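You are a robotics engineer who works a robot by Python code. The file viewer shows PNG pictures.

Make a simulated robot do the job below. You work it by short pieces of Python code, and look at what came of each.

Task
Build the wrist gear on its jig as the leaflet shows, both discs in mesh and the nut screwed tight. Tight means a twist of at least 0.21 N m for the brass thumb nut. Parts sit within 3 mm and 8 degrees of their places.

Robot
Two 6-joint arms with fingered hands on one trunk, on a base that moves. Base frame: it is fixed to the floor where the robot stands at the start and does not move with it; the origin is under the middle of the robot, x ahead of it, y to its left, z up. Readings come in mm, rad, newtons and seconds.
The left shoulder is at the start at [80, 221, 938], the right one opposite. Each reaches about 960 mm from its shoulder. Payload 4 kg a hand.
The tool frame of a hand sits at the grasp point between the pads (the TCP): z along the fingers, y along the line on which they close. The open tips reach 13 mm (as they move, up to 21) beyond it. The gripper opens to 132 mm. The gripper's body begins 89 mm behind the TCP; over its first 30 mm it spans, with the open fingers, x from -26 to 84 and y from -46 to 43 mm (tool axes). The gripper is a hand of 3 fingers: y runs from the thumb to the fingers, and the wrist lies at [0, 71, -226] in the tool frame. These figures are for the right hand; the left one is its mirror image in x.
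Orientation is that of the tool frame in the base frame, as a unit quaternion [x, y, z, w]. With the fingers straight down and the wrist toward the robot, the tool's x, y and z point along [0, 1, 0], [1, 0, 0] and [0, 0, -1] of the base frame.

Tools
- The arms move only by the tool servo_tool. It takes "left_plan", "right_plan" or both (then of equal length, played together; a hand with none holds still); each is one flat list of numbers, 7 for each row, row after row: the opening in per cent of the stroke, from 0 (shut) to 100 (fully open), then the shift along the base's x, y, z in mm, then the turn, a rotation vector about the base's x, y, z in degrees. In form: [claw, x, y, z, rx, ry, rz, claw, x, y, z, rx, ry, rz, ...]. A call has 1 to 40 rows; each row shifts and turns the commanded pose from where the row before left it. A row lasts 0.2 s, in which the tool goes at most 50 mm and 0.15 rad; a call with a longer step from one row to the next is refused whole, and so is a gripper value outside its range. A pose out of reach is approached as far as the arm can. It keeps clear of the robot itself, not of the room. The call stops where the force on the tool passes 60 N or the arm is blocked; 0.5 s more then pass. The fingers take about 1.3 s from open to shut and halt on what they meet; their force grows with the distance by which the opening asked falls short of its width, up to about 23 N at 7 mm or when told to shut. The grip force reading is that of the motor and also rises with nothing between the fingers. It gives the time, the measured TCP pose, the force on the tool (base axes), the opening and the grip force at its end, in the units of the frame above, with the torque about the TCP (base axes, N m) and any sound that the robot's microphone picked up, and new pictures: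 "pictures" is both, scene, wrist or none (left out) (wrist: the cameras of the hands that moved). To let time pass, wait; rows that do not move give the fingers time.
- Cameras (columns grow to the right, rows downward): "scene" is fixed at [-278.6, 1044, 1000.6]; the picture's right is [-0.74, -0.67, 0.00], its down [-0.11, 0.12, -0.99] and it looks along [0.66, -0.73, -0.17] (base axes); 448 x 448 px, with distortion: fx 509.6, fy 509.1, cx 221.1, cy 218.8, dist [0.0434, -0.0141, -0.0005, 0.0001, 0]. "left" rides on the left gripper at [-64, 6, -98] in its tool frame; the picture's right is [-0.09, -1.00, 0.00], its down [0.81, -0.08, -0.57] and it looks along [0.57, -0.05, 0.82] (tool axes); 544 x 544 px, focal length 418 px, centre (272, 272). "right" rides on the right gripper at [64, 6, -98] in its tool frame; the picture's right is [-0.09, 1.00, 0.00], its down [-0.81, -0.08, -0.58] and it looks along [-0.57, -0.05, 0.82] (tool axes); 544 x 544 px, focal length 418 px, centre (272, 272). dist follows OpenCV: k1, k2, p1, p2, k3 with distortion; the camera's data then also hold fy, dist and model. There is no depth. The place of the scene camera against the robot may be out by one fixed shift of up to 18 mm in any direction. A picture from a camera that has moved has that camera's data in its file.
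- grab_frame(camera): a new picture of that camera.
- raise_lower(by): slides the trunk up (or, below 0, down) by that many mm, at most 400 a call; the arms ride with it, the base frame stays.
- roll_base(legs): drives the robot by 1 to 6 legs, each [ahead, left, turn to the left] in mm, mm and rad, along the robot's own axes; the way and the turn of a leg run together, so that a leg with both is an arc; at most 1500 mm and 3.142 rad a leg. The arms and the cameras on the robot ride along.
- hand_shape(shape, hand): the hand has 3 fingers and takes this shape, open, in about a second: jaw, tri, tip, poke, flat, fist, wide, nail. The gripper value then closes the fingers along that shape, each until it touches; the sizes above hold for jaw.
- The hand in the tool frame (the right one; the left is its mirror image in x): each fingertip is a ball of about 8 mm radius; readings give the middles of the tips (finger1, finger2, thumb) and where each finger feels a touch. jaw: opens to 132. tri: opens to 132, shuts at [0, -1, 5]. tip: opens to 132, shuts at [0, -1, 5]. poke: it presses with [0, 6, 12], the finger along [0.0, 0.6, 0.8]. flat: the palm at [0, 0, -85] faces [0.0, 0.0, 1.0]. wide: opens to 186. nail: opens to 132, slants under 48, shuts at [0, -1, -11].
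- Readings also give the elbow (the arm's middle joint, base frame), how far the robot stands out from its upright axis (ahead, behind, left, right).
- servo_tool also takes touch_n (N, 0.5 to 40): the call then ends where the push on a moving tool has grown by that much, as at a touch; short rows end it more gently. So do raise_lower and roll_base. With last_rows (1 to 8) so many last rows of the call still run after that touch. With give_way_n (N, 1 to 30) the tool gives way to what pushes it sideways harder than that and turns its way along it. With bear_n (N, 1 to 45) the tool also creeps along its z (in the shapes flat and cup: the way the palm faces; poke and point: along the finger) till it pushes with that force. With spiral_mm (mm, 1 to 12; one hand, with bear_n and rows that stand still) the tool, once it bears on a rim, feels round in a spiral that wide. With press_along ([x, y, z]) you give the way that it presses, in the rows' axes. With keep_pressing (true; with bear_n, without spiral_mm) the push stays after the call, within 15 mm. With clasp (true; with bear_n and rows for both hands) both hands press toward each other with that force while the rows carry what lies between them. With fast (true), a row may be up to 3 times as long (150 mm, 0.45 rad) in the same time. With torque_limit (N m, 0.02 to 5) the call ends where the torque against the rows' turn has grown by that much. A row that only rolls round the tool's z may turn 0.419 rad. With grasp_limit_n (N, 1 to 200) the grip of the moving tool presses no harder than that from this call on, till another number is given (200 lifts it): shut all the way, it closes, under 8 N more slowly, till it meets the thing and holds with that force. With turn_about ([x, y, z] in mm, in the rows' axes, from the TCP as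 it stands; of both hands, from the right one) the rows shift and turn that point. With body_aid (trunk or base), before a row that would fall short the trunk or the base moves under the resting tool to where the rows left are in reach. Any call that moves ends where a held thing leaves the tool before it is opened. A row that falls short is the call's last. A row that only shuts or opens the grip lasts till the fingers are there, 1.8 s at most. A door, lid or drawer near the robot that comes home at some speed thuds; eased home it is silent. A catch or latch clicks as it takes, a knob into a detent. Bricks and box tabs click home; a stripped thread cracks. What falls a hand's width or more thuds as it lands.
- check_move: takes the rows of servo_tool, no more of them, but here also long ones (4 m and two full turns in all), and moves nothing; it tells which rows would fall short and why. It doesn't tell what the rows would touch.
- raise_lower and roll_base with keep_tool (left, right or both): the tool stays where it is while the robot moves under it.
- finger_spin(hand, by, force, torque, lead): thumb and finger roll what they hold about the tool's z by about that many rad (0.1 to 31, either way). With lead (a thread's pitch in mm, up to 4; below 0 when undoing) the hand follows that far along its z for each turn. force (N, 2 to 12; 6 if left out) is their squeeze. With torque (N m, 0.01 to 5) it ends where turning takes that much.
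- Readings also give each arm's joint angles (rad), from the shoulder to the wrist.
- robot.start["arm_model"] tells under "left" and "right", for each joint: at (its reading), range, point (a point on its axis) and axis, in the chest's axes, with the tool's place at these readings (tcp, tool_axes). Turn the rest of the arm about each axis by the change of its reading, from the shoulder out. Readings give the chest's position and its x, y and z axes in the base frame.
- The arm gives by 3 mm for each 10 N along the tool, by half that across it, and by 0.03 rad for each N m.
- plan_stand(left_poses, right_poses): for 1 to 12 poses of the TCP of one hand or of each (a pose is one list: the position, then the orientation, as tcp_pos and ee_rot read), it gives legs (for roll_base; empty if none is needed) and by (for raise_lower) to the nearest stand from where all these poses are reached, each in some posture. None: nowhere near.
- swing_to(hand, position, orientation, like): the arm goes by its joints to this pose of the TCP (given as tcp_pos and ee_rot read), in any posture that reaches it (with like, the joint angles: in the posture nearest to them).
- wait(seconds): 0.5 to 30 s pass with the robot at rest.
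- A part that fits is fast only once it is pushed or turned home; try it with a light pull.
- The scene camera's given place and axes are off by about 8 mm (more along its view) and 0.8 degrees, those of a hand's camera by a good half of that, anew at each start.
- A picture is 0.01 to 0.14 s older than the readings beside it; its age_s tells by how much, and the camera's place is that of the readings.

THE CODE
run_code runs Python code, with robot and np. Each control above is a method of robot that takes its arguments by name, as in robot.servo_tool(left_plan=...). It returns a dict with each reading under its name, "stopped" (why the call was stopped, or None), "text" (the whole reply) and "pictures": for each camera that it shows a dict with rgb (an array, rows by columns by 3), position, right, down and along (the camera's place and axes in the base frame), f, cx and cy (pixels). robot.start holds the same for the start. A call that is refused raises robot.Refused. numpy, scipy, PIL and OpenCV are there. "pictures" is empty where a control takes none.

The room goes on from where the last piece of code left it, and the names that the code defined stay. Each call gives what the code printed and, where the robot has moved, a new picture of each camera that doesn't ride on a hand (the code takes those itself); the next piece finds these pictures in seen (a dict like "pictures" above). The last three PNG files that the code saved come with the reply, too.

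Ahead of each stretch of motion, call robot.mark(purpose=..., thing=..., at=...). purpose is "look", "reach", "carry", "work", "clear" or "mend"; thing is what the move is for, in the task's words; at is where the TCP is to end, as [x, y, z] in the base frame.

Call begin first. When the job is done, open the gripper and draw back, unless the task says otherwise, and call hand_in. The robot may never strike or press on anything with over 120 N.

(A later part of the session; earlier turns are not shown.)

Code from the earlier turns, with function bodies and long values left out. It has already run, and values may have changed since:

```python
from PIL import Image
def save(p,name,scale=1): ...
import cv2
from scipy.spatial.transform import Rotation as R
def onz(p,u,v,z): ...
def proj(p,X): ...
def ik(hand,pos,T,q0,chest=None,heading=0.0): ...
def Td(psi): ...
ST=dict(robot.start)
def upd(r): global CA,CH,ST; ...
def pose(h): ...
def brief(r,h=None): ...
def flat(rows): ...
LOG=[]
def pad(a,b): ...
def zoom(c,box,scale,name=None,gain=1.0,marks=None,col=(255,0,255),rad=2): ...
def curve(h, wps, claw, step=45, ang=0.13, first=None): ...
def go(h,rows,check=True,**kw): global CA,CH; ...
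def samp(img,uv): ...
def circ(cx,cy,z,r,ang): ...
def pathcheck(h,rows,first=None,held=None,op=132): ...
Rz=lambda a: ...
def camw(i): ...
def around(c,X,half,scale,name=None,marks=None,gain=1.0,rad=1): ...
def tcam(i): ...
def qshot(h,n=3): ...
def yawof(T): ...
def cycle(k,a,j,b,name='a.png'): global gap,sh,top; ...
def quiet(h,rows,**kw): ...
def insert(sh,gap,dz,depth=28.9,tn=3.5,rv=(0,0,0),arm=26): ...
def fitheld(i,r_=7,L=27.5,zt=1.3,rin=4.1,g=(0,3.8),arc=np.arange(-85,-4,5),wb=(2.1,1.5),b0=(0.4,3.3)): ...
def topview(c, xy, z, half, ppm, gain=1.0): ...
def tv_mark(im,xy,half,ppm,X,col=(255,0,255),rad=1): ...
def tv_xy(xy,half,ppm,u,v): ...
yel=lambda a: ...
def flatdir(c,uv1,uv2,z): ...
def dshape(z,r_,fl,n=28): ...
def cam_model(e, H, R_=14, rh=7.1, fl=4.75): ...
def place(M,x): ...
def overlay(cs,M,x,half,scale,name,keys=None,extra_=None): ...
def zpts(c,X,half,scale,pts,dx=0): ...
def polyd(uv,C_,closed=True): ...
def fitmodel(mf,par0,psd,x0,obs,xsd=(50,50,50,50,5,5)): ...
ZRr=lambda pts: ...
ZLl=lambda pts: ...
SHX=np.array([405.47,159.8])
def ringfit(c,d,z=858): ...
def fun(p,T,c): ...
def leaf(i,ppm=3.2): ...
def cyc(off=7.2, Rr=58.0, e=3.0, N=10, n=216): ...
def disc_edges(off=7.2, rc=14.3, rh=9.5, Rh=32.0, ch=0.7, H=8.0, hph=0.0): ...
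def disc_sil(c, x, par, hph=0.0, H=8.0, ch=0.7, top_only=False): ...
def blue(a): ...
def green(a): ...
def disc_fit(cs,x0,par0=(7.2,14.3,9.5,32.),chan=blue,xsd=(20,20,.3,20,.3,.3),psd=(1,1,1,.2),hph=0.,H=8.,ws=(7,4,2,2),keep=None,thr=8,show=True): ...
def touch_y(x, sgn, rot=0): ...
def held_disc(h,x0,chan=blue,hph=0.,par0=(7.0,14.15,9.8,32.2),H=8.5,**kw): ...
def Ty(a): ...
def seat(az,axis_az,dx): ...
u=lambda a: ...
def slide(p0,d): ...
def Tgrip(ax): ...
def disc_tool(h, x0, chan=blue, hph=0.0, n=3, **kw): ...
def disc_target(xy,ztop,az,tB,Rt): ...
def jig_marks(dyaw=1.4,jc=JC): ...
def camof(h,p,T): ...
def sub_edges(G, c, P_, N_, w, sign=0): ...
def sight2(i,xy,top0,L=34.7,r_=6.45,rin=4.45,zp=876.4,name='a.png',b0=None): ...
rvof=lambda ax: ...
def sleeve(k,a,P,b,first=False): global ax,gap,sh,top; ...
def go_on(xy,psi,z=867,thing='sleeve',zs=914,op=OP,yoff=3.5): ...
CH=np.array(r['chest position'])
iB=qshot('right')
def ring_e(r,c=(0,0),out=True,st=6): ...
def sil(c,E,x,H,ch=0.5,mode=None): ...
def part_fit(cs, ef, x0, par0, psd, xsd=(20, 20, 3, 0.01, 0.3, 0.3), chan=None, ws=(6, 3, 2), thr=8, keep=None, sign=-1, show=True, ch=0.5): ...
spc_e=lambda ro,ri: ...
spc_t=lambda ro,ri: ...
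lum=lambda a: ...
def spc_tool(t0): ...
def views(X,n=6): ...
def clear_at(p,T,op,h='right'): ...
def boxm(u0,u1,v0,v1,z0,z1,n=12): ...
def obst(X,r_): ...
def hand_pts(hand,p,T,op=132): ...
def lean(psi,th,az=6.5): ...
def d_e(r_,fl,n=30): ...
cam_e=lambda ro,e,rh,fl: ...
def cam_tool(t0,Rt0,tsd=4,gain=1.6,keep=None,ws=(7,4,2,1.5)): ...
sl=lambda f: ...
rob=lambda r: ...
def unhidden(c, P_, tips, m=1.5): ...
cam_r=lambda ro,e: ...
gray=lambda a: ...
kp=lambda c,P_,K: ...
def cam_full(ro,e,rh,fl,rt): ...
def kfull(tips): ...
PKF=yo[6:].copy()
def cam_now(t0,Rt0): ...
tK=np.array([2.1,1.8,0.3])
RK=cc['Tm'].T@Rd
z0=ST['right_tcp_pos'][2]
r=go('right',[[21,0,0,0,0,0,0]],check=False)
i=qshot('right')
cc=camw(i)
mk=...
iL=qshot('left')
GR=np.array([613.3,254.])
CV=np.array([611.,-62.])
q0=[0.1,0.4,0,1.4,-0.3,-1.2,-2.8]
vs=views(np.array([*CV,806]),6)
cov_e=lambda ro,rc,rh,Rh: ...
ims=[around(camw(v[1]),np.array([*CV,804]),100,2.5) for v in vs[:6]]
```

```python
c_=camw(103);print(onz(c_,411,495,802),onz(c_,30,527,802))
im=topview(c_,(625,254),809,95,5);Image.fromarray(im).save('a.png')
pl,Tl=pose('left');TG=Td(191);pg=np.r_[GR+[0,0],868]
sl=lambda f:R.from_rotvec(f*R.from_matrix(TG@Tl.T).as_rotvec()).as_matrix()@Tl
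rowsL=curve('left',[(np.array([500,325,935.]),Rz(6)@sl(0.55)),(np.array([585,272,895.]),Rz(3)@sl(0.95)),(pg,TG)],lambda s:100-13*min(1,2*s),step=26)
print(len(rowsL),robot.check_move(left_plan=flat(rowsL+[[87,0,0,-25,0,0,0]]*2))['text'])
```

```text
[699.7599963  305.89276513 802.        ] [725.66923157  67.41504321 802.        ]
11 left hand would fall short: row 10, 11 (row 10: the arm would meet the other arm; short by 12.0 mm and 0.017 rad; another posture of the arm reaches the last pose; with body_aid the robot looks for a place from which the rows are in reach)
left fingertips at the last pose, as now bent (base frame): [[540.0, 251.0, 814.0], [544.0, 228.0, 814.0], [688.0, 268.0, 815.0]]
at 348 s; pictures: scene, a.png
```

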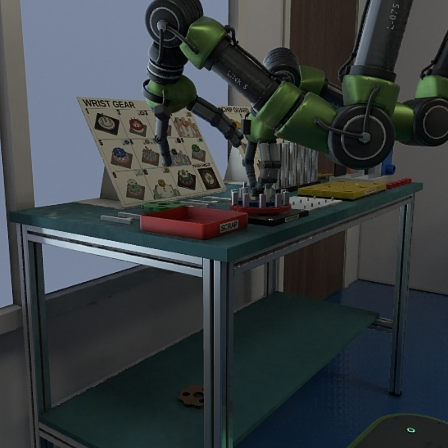

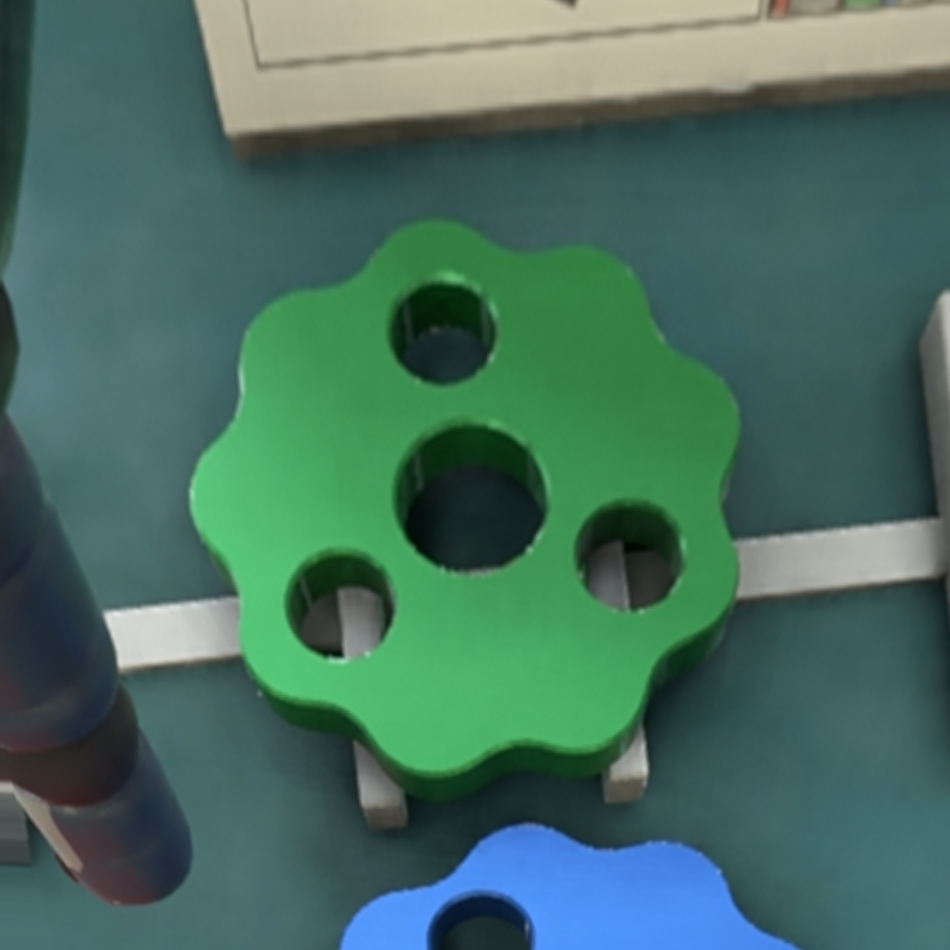

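```python
def mosaic(js,xy,z,half,ppm):
    out=None
    for j in js:
        c_=camw(j);im=topview(c_,xy,z,half,ppm);n=im.shape[0];g=(np.arange(n)+.5)/ppm-half;Y,X=np.meshgrid(-g,-g)
        P_=np.stack([X.ravel()+xy[0],Y.ravel()+xy[1],np.full(n*n,z*1.0)],1);uv=proj(c_,P_);ok=((uv>2)&(uv<542)).all(1)&((P_-c_['position'])@c_['along']>0);ok=ok.reshape(n,n)
        if out is None: out=np.zeros_like(im)
        out[ok]=im[ok]
    return out
def grid(im,xy,half,ppm,st=50):
    im=im.copy()
    for x in np.arange(np.ceil((xy[0]-half)/st)*st,xy[0]+half,st):
        v=int((xy[0]+half-x)*ppm);cv2.line(im,(0,v),(12,v),(255,255,0),1);cv2.putText(im,'%d'%x,(14,v+4),0,.4,(255,255,0))
    for y in np.arange(np.ceil((xy[1]-half)/st)*st,xy[1]+half,st):
        v=int((xy[1]+half-y)*ppm);cv2.line(im,(v,0),(v,12),(255,255,0),1);cv2.putText(im,'%d'%y,(v-12,24),0,.4,(255,255,0))
    return im
jl=[j for j in range(119,126) if LOG[j]['hand']=='left'];print(jl)
Image.fromarray(grid(mosaic([jl[-1]],(560,-40),803,300,1.8),(560,-40),300,1.8)).save('a.png')
Image.fromarray(grid(mosaic([104],(560,-20),803,200,2.6),(560,-20),200,2.6)).save('b.png')
y,mk=part_fit([camw(15),camw(14)],cov_e,[611,-62,806,175,0,0],(42,4.6,4.6,32,5),(1,1,1,.1,2),xsd=(20,20,2,30,.2,.2),ws=(10,5,2),thr=6,sign=0)
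save(LOG[15],'c.png',2)
```

```text
[121, 125]
pose [607.5  -63.18 812.57 176.16   0.33  -0.06] sd [0.22 0.12 0.42 0.16 0.12 0.12] 
par [40.16  4.82  4.98 32.07  2.15] n [120, 79] med px 0.34
at 348 s; pictures: a.png, b.png, c.png
```

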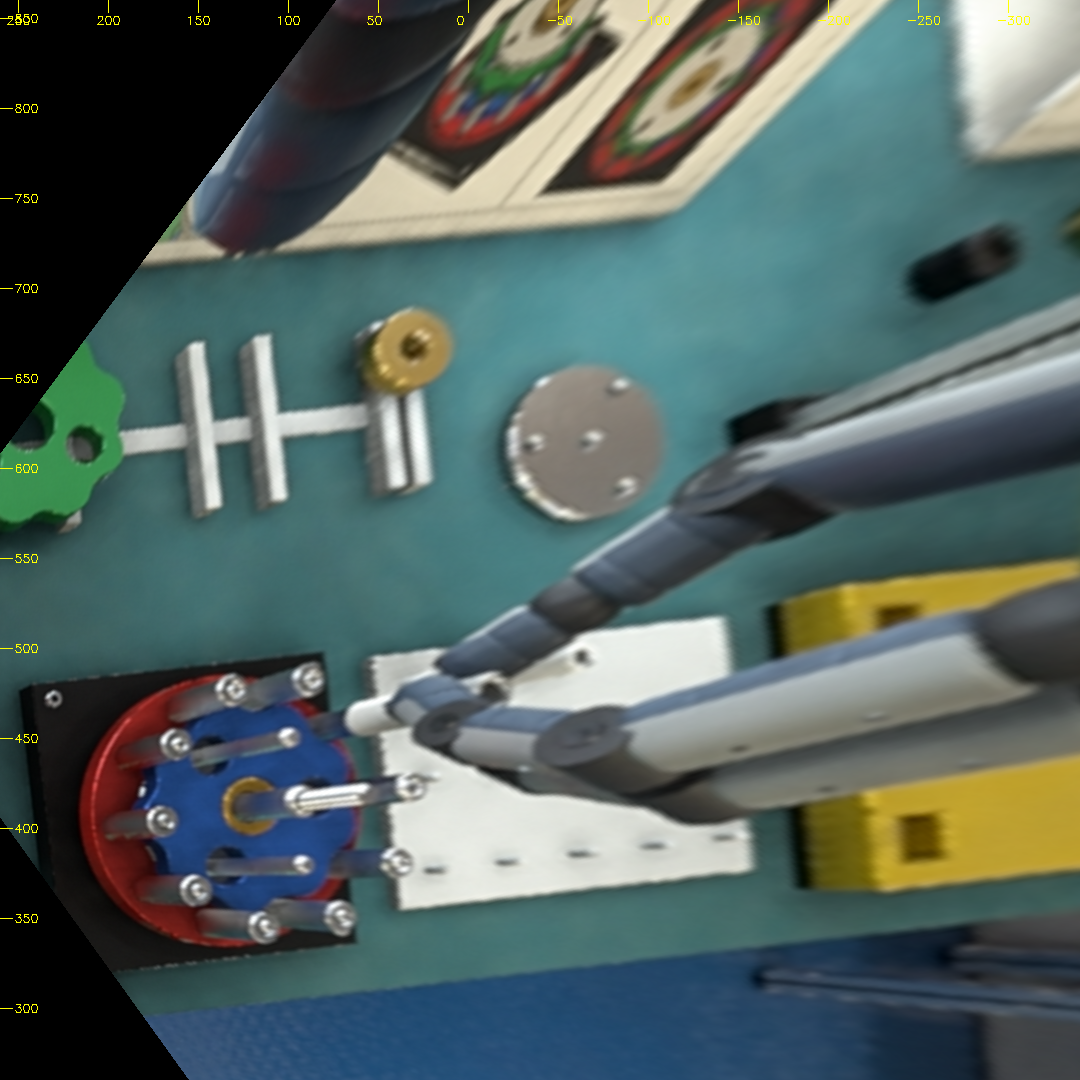

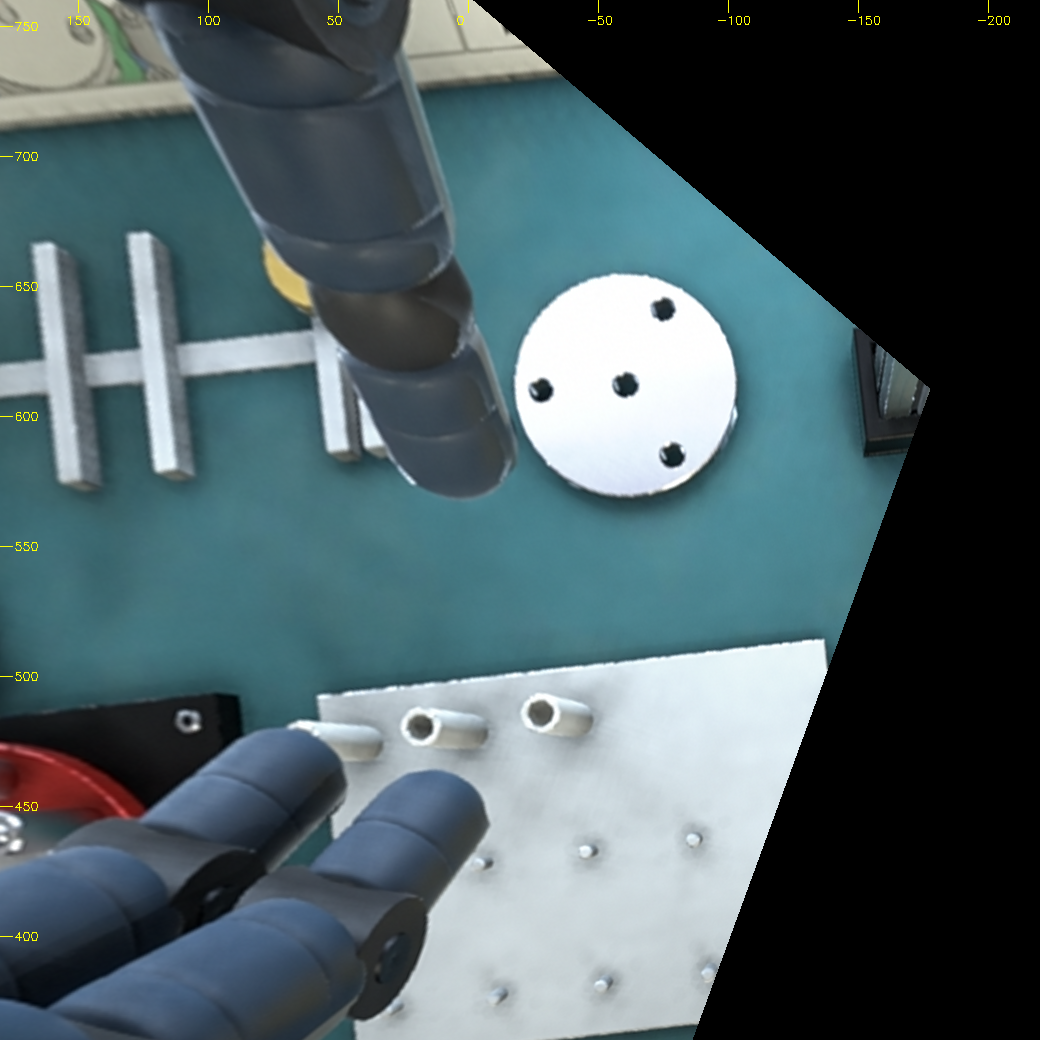

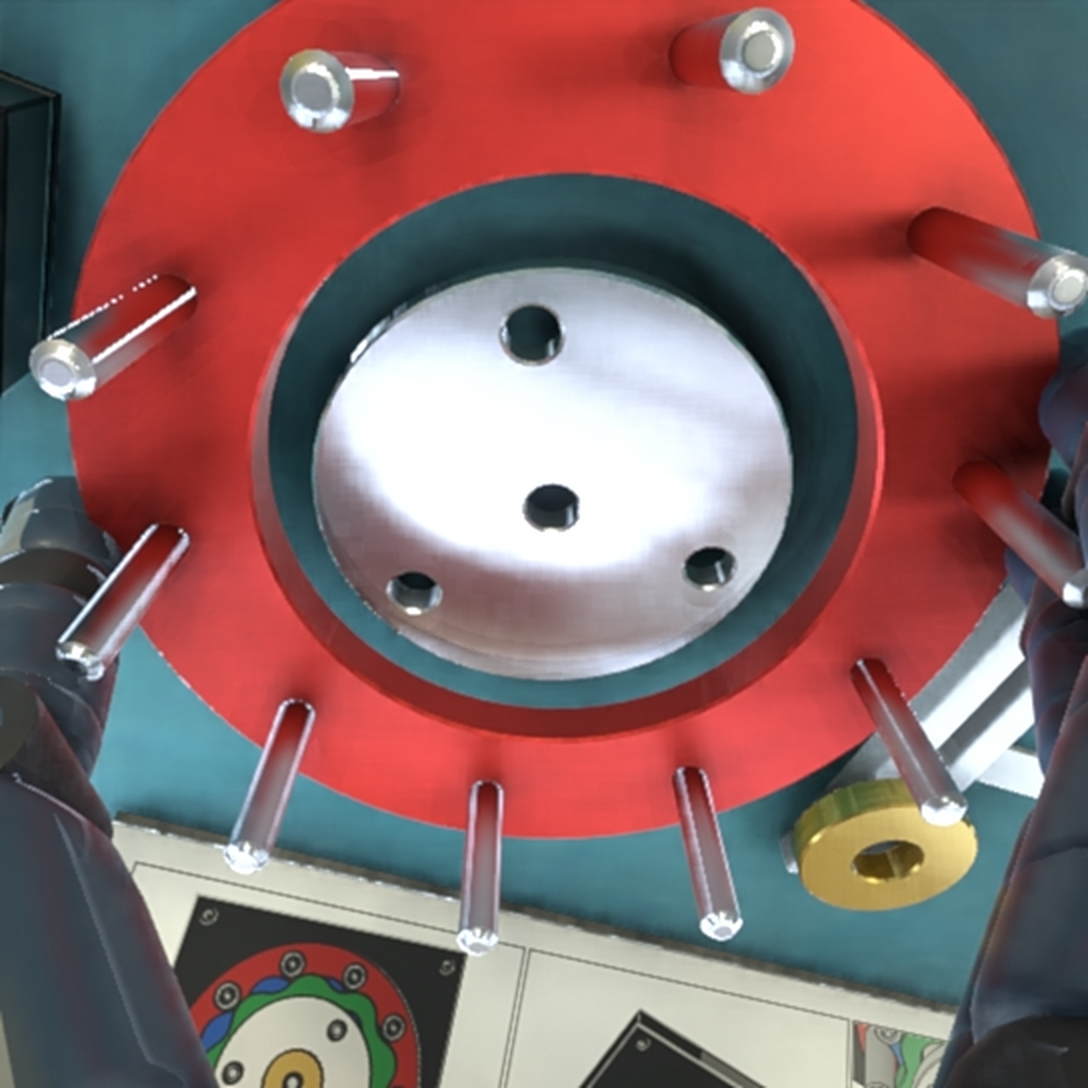

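```python
def side(j,xt,ys=(-100,100),zs=(-60,25),ppm=6):
    tc=tcam(j);Y,Z=np.meshgrid(np.arange(ys[0],ys[1],1/ppm),np.arange(zs[0],zs[1],1/ppm))
    uv=proj(tc,np.stack([np.full(Y.size,xt),Y.ravel(),Z.ravel()],1)).reshape(*Y.shape,2);im=np.clip(samp(tc['rgb'],uv)*1.3,0,255).astype(np.uint8).copy()
    for y in range(ys[0],ys[1],10): cv2.line(im,(int((y-ys[0])*ppm),0),(int((y-ys[0])*ppm),im.shape[0]),(255,255,0),1) if y%50==0 else cv2.line(im,(int((y-ys[0])*ppm),0),(int((y-ys[0])*ppm),8),(255,255,0),1)
    for z in range(zs[0],zs[1],10): cv2.line(im,(0,int((z-zs[0])*ppm)),(im.shape[1] if z==0 else 10,int((z-zs[0])*ppm)),(255,255,0),1)
    return im
print([(j,LOG[j]['hand']) for j in (95,96,97,110,144,145)])
Image.fromarray(np.concatenate([side(97,0),side(110,0)],0)).save('a.png')
Image.fromarray(np.concatenate([side(iB,22),side(iB,0)],0)).save('b.png')
js=[j for j in range(0,30) if LOG[j].get('hand')=='left'];print(js)
ims=[around(camw(j),np.array([611,-62,804.]),45,10) for j in (100,91)]
c_=camw(100);c2_=camw(91)
ims=[around(cc_,np.array([611,-62,804.]),52,8,None,proj(cc_,np.r_[circ(611,-62,801.4,41,np.arange(0,360,6)),circ(611,-62,806.4,41,np.arange(0,360,6))])) for cc_ in (c_,c2_)]
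Image.fromarray(np.concatenate(ims,1)).save('c.png')
```

```text
[(95, 'left'), (96, 'left'), (97, 'left'), (110, 'left'), (144, 'left'), (145, 'right')]
[0, 1, 2, 5, 7, 9, 13, 17, 19, 21, 23, 25, 27]
at 348 s; pictures: a.png, b.png, c.png
```

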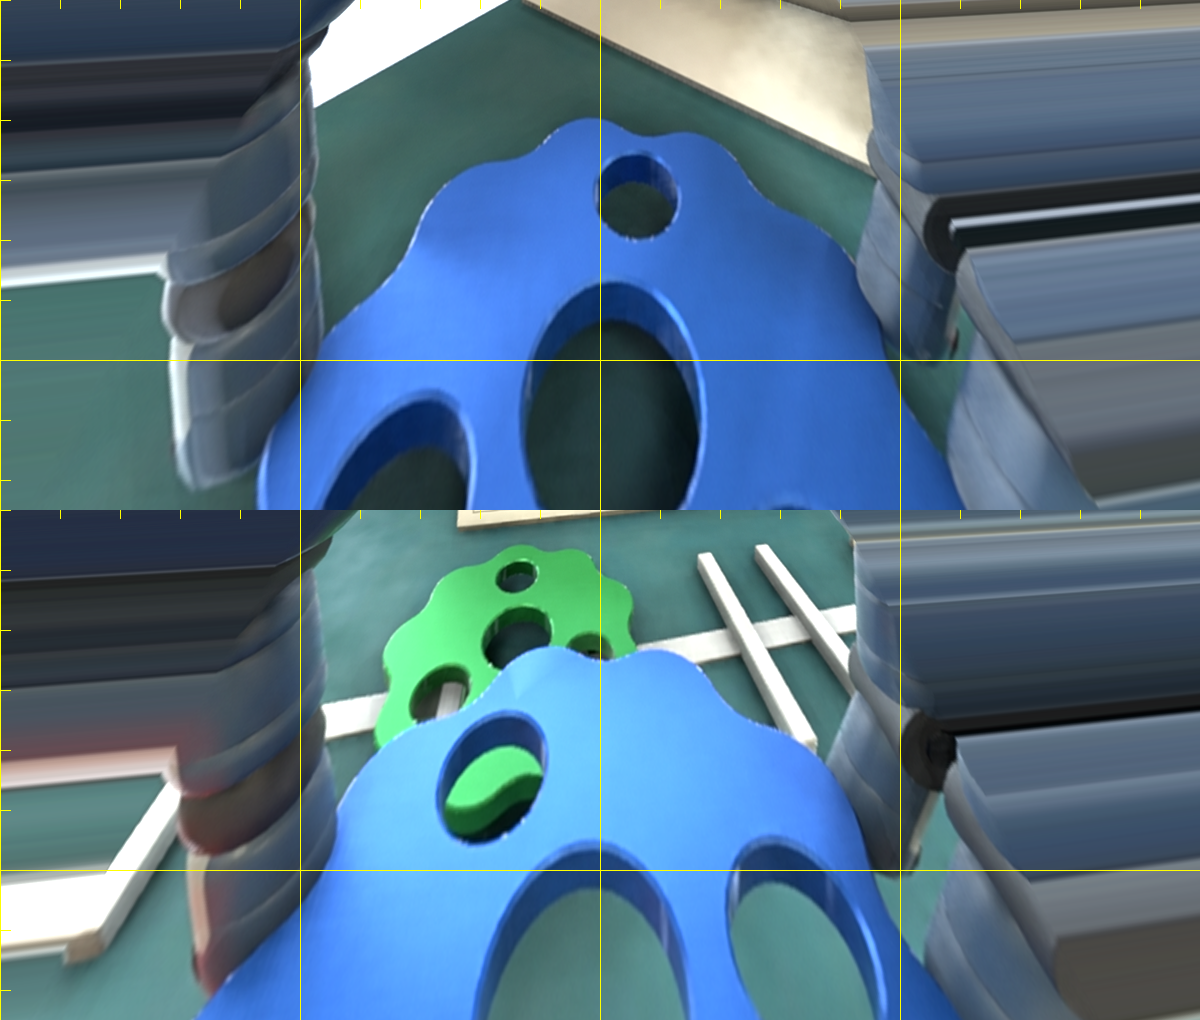

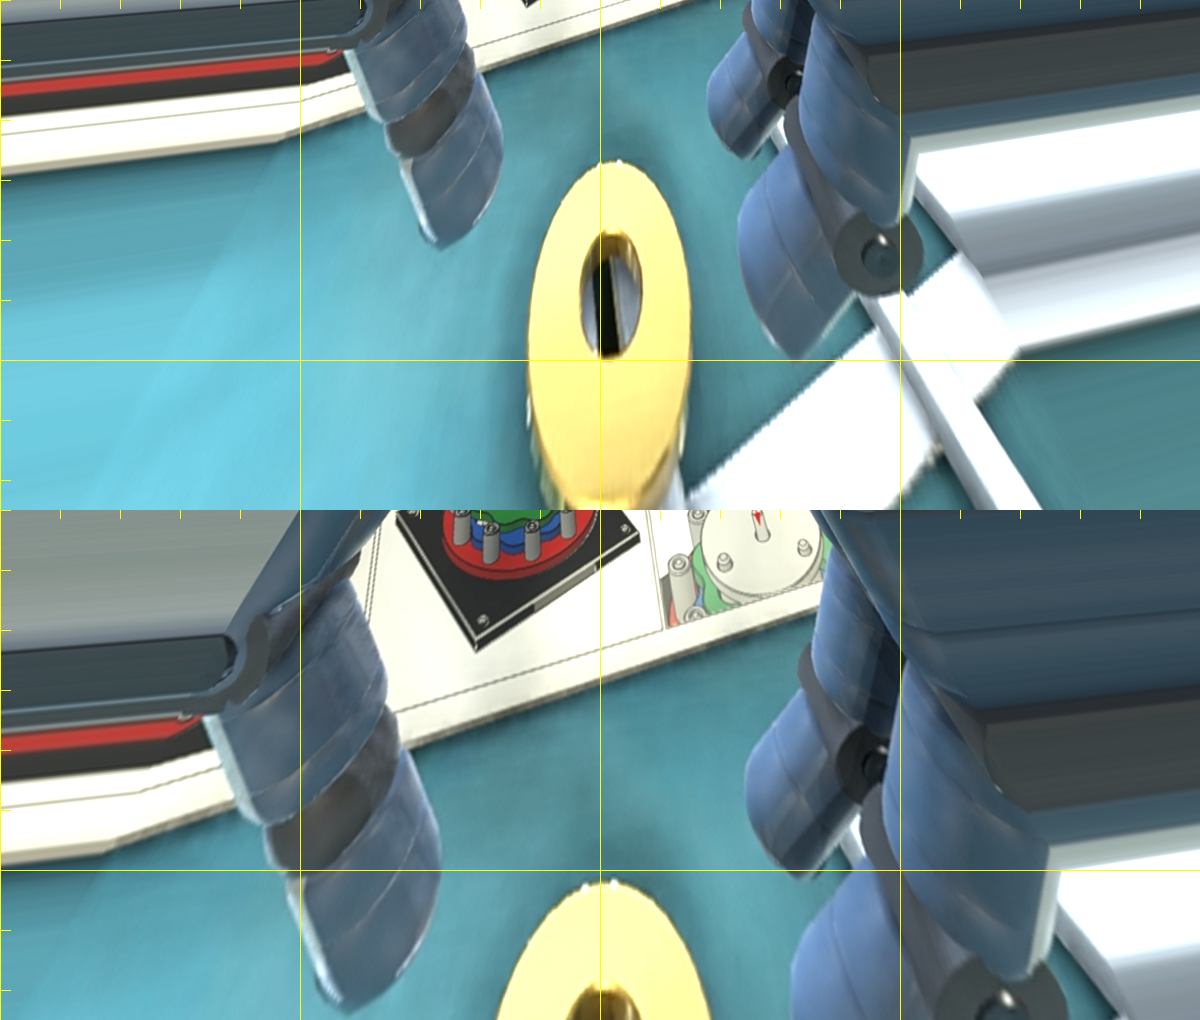

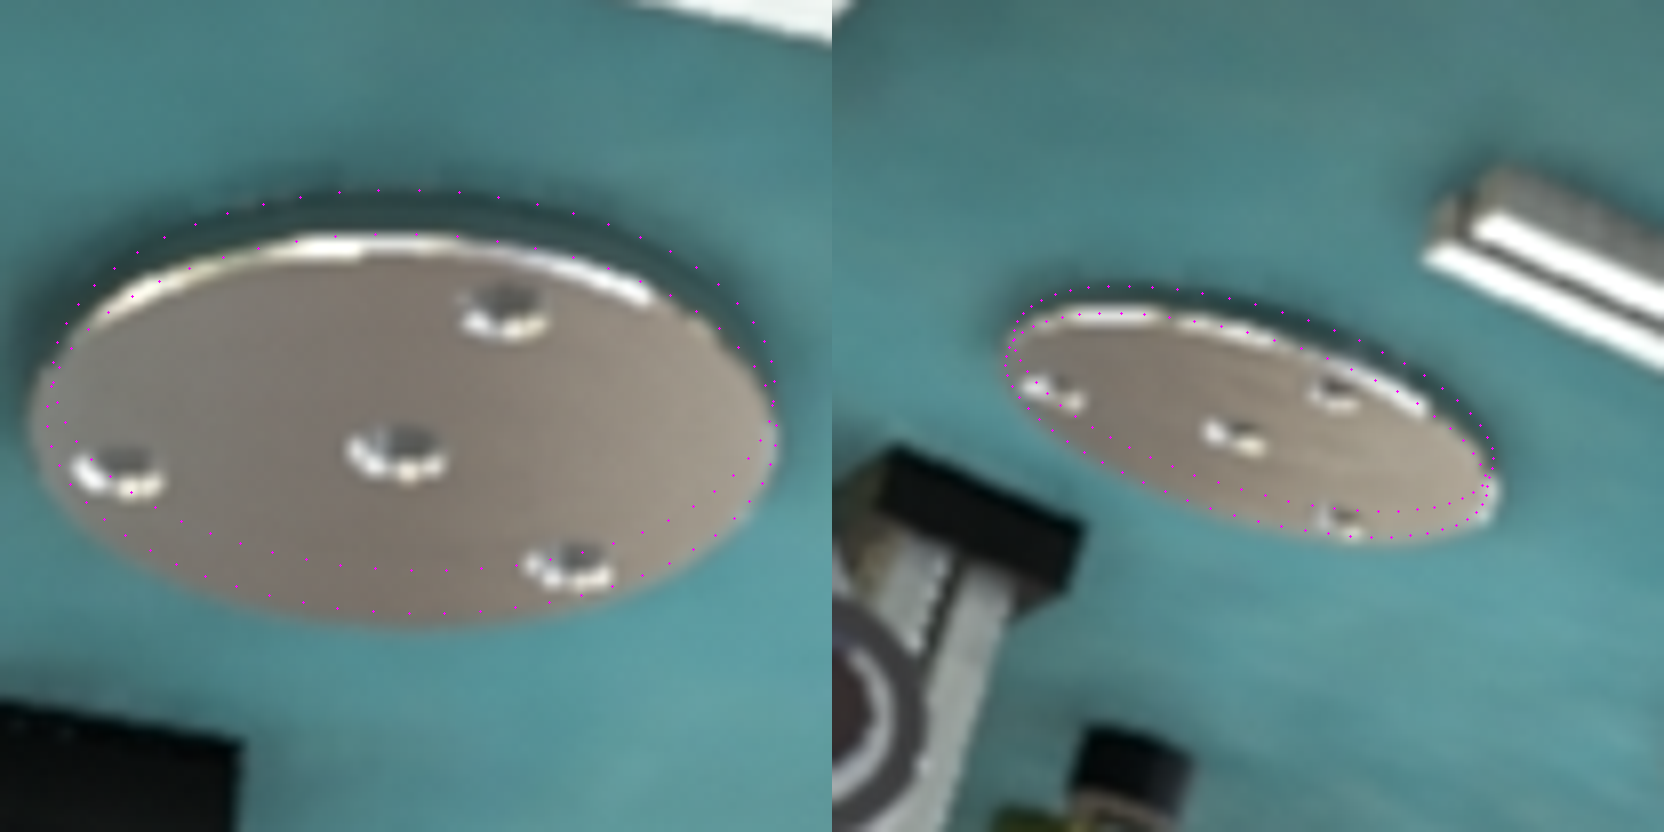

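```python
r=upd(robot.raise_lower(by=50));CH=np.array(r['chest position']);CA=np.array(r['chest axes']).T;brief(r,'left');brief(r,'right');print(CH)
iL=qshot('left');iR=qshot('right');zoom(LOG[iL],(160,130,310,280),6.5,'l.png',1.3);zoom(LOG[iR],(110,20,430,340),3.2,'r.png',1.1)
pl,Tl=pose('left');TG=Td(188.5);pg=np.r_[GR+[0,2.5],868]
sl=lambda f:R.from_rotvec(f*R.from_matrix(TG@Tl.T).as_rotvec()).as_matrix()@Tl
rowsL=curve('left',[(np.array([500,335,965.]),Rz(7)@sl(0.55)),(np.array([585,278,905.]),Rz(3)@sl(0.95)),(pg,TG)],lambda s:100-13*min(1,2*s),step=24)
rowsR=curve('right',[(np.array([470,100,922.]),Td(156)),(np.array([575,-15,895.]),Td(152)),(np.r_[CV,862],Td(150))],lambda s:21+(76-21)*min(1,s*1.6),step=28)
a,b=pad(rowsL,rowsR);print(len(rowsL),len(rowsR));pathcheck('right',rowsR[-3:],first=(np.r_[CV,862]-np.sum(np.array(rowsR[-3:])[:,1:4],0),Td(151)),op=100)
print(robot.check_move(left_plan=flat(a+[[87,0,0,-25,0,0,0]]*2),right_plan=flat(b+[[76,0,0,0,0,0,0]]*2))['text'])
```

```text
t 349.1 stopped None
  left pos [ 394.4  356.6 1004. ] yaw 199.5 z [-0.08  -0.556 -0.827] F [0.0, 0.5, -0.9] M [-0.01, -0.02, -0.02] open 131.4 gf 0.0 q [ 0.73  0.07  0.    2.17  0.57 -1.9  -2.98]
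t 349.1 stopped None
  right pos [407.6 161.4 925. ] yaw 158.3 z [ 0.003  0.038 -0.999] F [0.2, -0.1, 0.4] M [0.03, 0.01, 0.0] open 26.1 gf 0.0 q [-0.99  0.3   0.    1.68  2.47  1.73  1.19]
[   3.1    3.4 1402.1]
12 12
[584. -26. 890.] {'leaf': 113, 'chip': 256, 'rack': 76}
[598. -45. 876.] {'leaf': 97, 'chip': 230, 'rack': 50}
[611. -62. 862.] {'leaf': 81, 'chip': 206, 'rack': 25}
left hand would fall short: row 11 (row 11: joint 6 at its end (1 is at the shoulder); short by 11.0 mm and 0.035 rad; another posture of the arm reaches the last pose; with body_aid the robot looks for a place from which the rows are in reach)
left fingertips at the last pose, as now bent (base frame): [[538.0, 256.0, 814.0], [541.0, 232.0, 814.0], [687.0, 266.0, 815.0]]
right fingertips at the last pose, as now bent (base frame): [[586.0, -62.0, 856.0], [598.0, -41.0, 857.0], [630.0, -74.0, 856.0]]
at 349 s; pictures: scene, l.png, r.png
```

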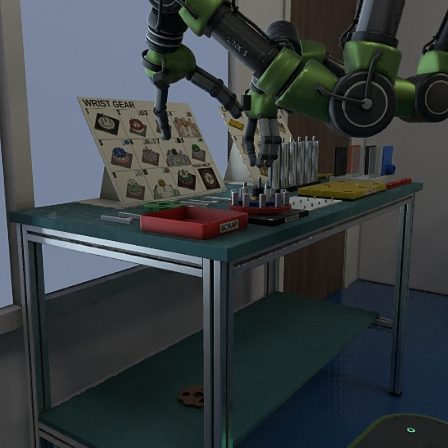

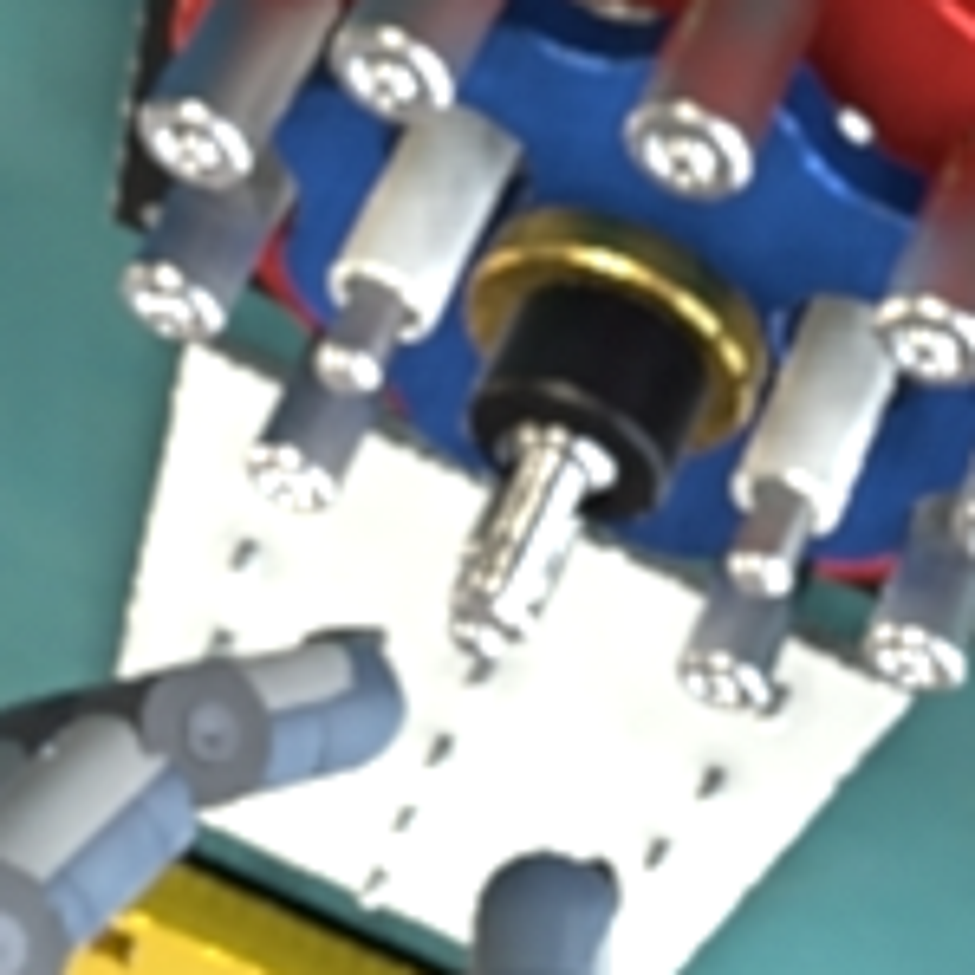

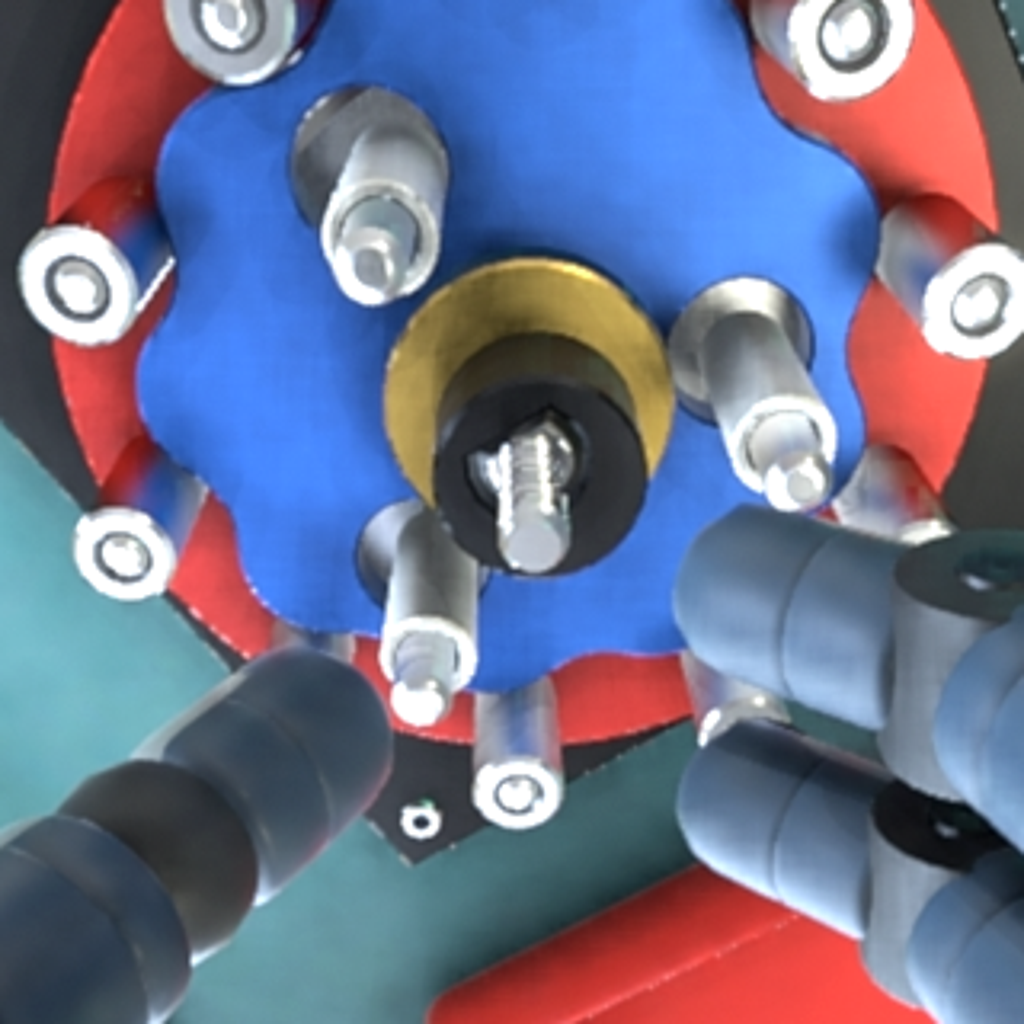

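```python
TGh=Td(190.5);pg=np.r_[GR+[0,2.0],862]
sl=lambda f:R.from_rotvec(f*R.from_matrix(TGh@Tl.T).as_rotvec()).as_matrix()@Tl
rowsL=curve('left',[(np.array([500,335,965.]),Rz(9)@sl(0.55)),(np.array([585,278,900.]),Rz(6)@sl(0.97)),(pg,TGh)],lambda s:100-13*min(1,2*s),step=25)
a,b=pad(rowsL,rowsR)
t=robot.check_move(left_plan=flat(a+[[87,0,0,-22,0,0,-1]]*2),right_plan=flat(b+[[76,0,0,0,0,0,0]]*2))['text'];print(t);assert t.startswith('every')
robot.mark(purpose='reach',thing='green disc',at=[613,256,818])
r=upd(robot.servo_tool(left_plan=flat(a),right_plan=flat(b)));brief(r,'left');brief(r,'right');print(r['left_fingertips'],r['right_fingertips'])
iL=qshot('left');iC=qshot('right');save(LOG[iC],'r.png',2);c=camw(iL)
y,obs=disc_fit([c],[613.3,254,817.5,29.75,0,0],(7.0,13.95,9.6,32.2),chan=green,hph=-20,H=8.5,xsd=(20,20,20,20,1,1),psd=(.02,.1,.1,.02));yG=y
print('in tool',c['Tm'].T@(y[:3]-c['p']),yawof(c['Tm']))
P_,_,_=disc_sil(c,y[:6],y[6:10],-20,y[10]);zoom(c,(0,0,544,544),2,'l.png',1.0,proj(c,P_),rad=1)
```

```text
every row is in reach
left fingertips at the last pose, as now bent (base frame): [[538.0, 256.0, 814.0], [541.0, 232.0, 814.0], [687.0, 266.0, 816.0]]
right fingertips at the last pose, as now bent (base frame): [[586.0, -62.0, 856.0], [598.0, -41.0, 857.0], [630.0, -74.0, 856.0]]
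t 352.1 stopped None
  left pos [612.7 254.9 863.7] yaw 190.3 z [ 0.003  0.003 -1.   ] F [-0.6, -0.5, 0.1] M [0.03, -0.01, -0.02] open 114.3 gf 0.2 q [ 0.04  0.22  0.    1.6  -0.1  -1.12 -3.  ]
t 352.1 stopped None
  right pos [612.3 -64.2 861.4] yaw 150.0 z [ 0.001  0.003 -1.   ] F [0.1, -0.6, 0.4] M [-0.02, 0.02, -0.01] open 100.3 gf 0.0 q [-0.39  0.34  0.    1.42  2.59  1.33  0.93]
[[-12.5, 66.3, 5.9], [12.3, 64.6, 6.2], [0.1, -65.7, 3.3]] [[12.0, 57.8, 5.0], [-11.7, 58.7, 5.1], [-0.1, -59.0, 3.6]]
pose [612.21 252.68 817.7   29.58   0.23   0.88] sd [0.05 0.11 0.26 0.07 0.14 0.13] 
par [ 7.39 13.96  9.7  32.2   8.5 ] n [304] med px 0.39
in tool [ 2.43251851  0.97157699 45.14412758] 190.25147464568045
at 352 s; pictures: scene, r.png, l.png
```

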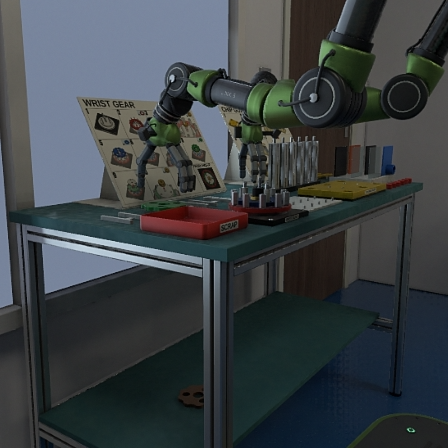

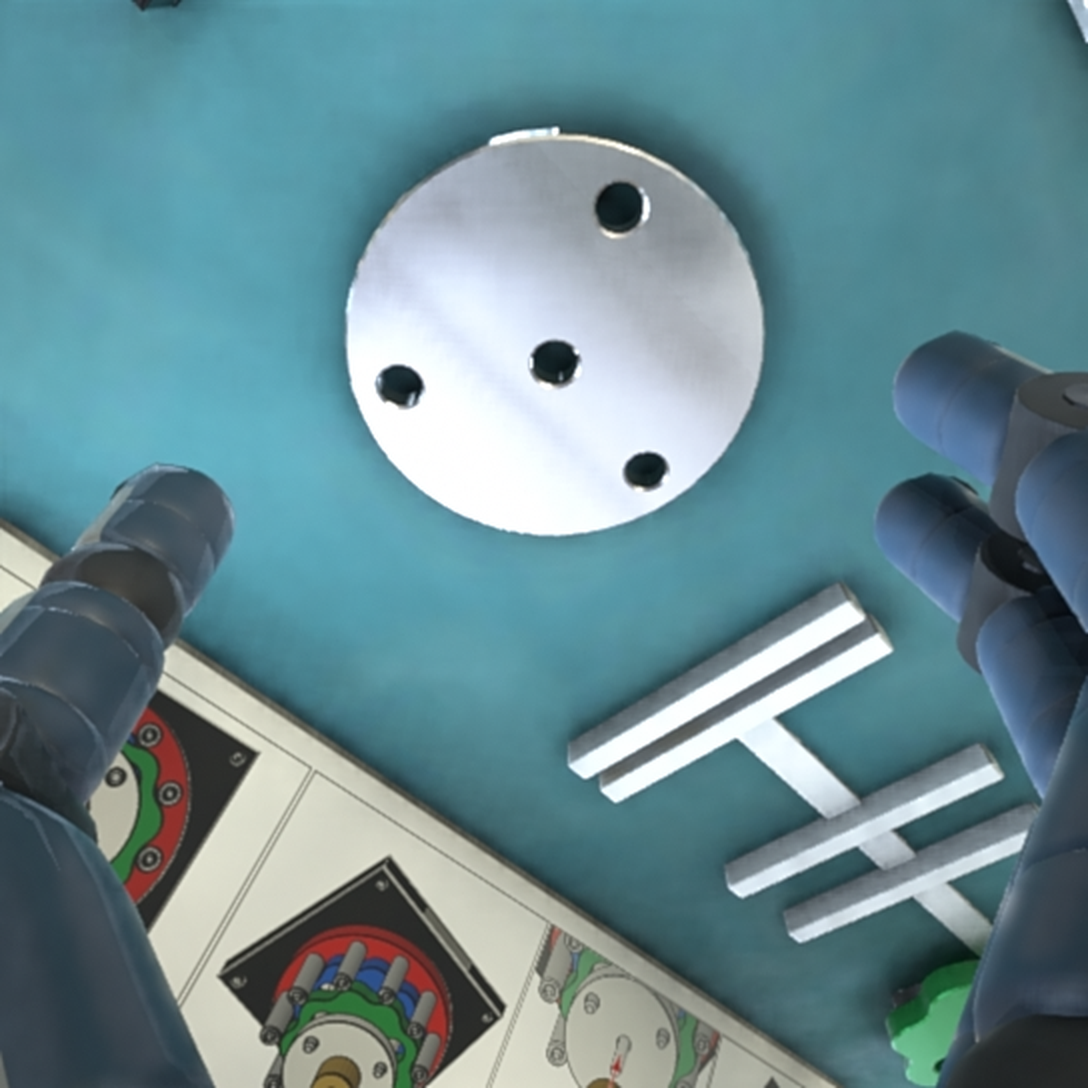

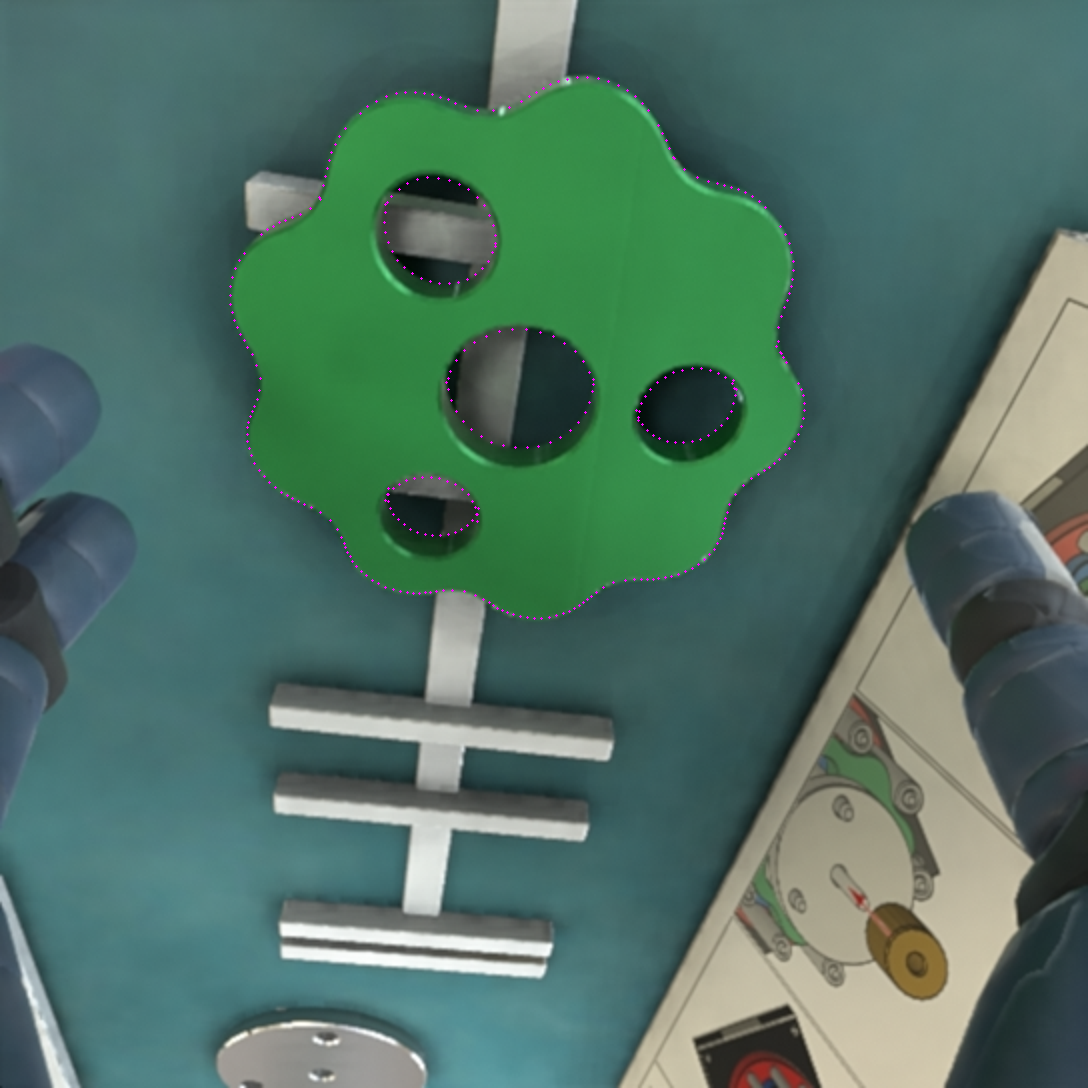

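```python
t=c['Tm'].T@(y[:3]-c['p']);d=c['Tm']@(t-[1.6,1.6,0.3])
r=go('left',[[87,d[0]/2,d[1]/2,(d[2]+12)/2,0,0,-0.6]]*2)
r=go('left',[[87,0,0,-4,0,0,-0.1]]*3,touch_n=3.5)
def disc_tool(h,x0,chan=green,hph=-20.,n=3,par=(7.3,13.95,9.7,32.2),**kw):
    i=qshot(h,n);c=camw(i);Rm=c['Tm']@np.diag([1,-1,-1.])@Rz(x0[3]-90)
    x=np.r_[c['p']+c['Tm']@x0[:3],R.from_matrix(Rm).as_euler('zyx',degrees=True)]
    y,obs=disc_fit([c],x,par,chan=chan,hph=hph,H=8.5,xsd=(20,20,20,20,10,10),psd=(.02,.1,.1,.02),show=False,**kw)
    Rd=R.from_euler('zyx',y[3:6],degrees=True).as_matrix();t=c['Tm'].T@(y[:3]-c['p']);Rt=c['Tm'].T@Rd
    yo=R.from_matrix(np.diag([1,-1,-1.])@Rt).as_euler('zyx',degrees=True)[0]+90;yo=(yo+180)%360-180
    print('shot',i,'n',obs[0][1].sum(),'in tool',t.round(2),'yaw off %.2f'%yo,'normal in tool',Rt[:,2].round(3),'| world',y[:6].round(2),y[6:10].round(2));return i,y,np.r_[t,yo],Rt
i,y,tG,Rt=disc_tool('left',np.array([1.6,1.6,0.3,-159.3]));save(LOG[i],'l.png',2)
```

```text
t 353.1 stopped None
  left pos [613.8 255.  830. ] yaw 189.2 z [-0.002  0.001 -1.   ] F [0.6, -0.2, -0.3] M [0.02, 0.01, 0.0] open 114.3 gf 0.0 q [ 0.04  0.22  0.    1.51 -0.09 -1.03 -3.01]
t 354.1 stopped None
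  left pos [613.7 254.4 819.8] yaw 189.2 z [-0.002  0.001 -1.   ] F [0.3, 1.1, -0.1] M [0.01, 0.06, -0.01] open 114.3 gf 0.1 q [ 0.04  0.22  0.    1.47 -0.09 -0.99 -3.  ]
shot 176 n 298 in tool [0.93 1.74 0.33] yaw off -159.57 normal in tool [ 0.001 -0.002 -1.   ] | world [612.34 253.15 818.69  29.64   0.23   0.14] [ 7.3  13.92  9.71 32.2 ]
at 354 s; pictures: scene, l.png
```

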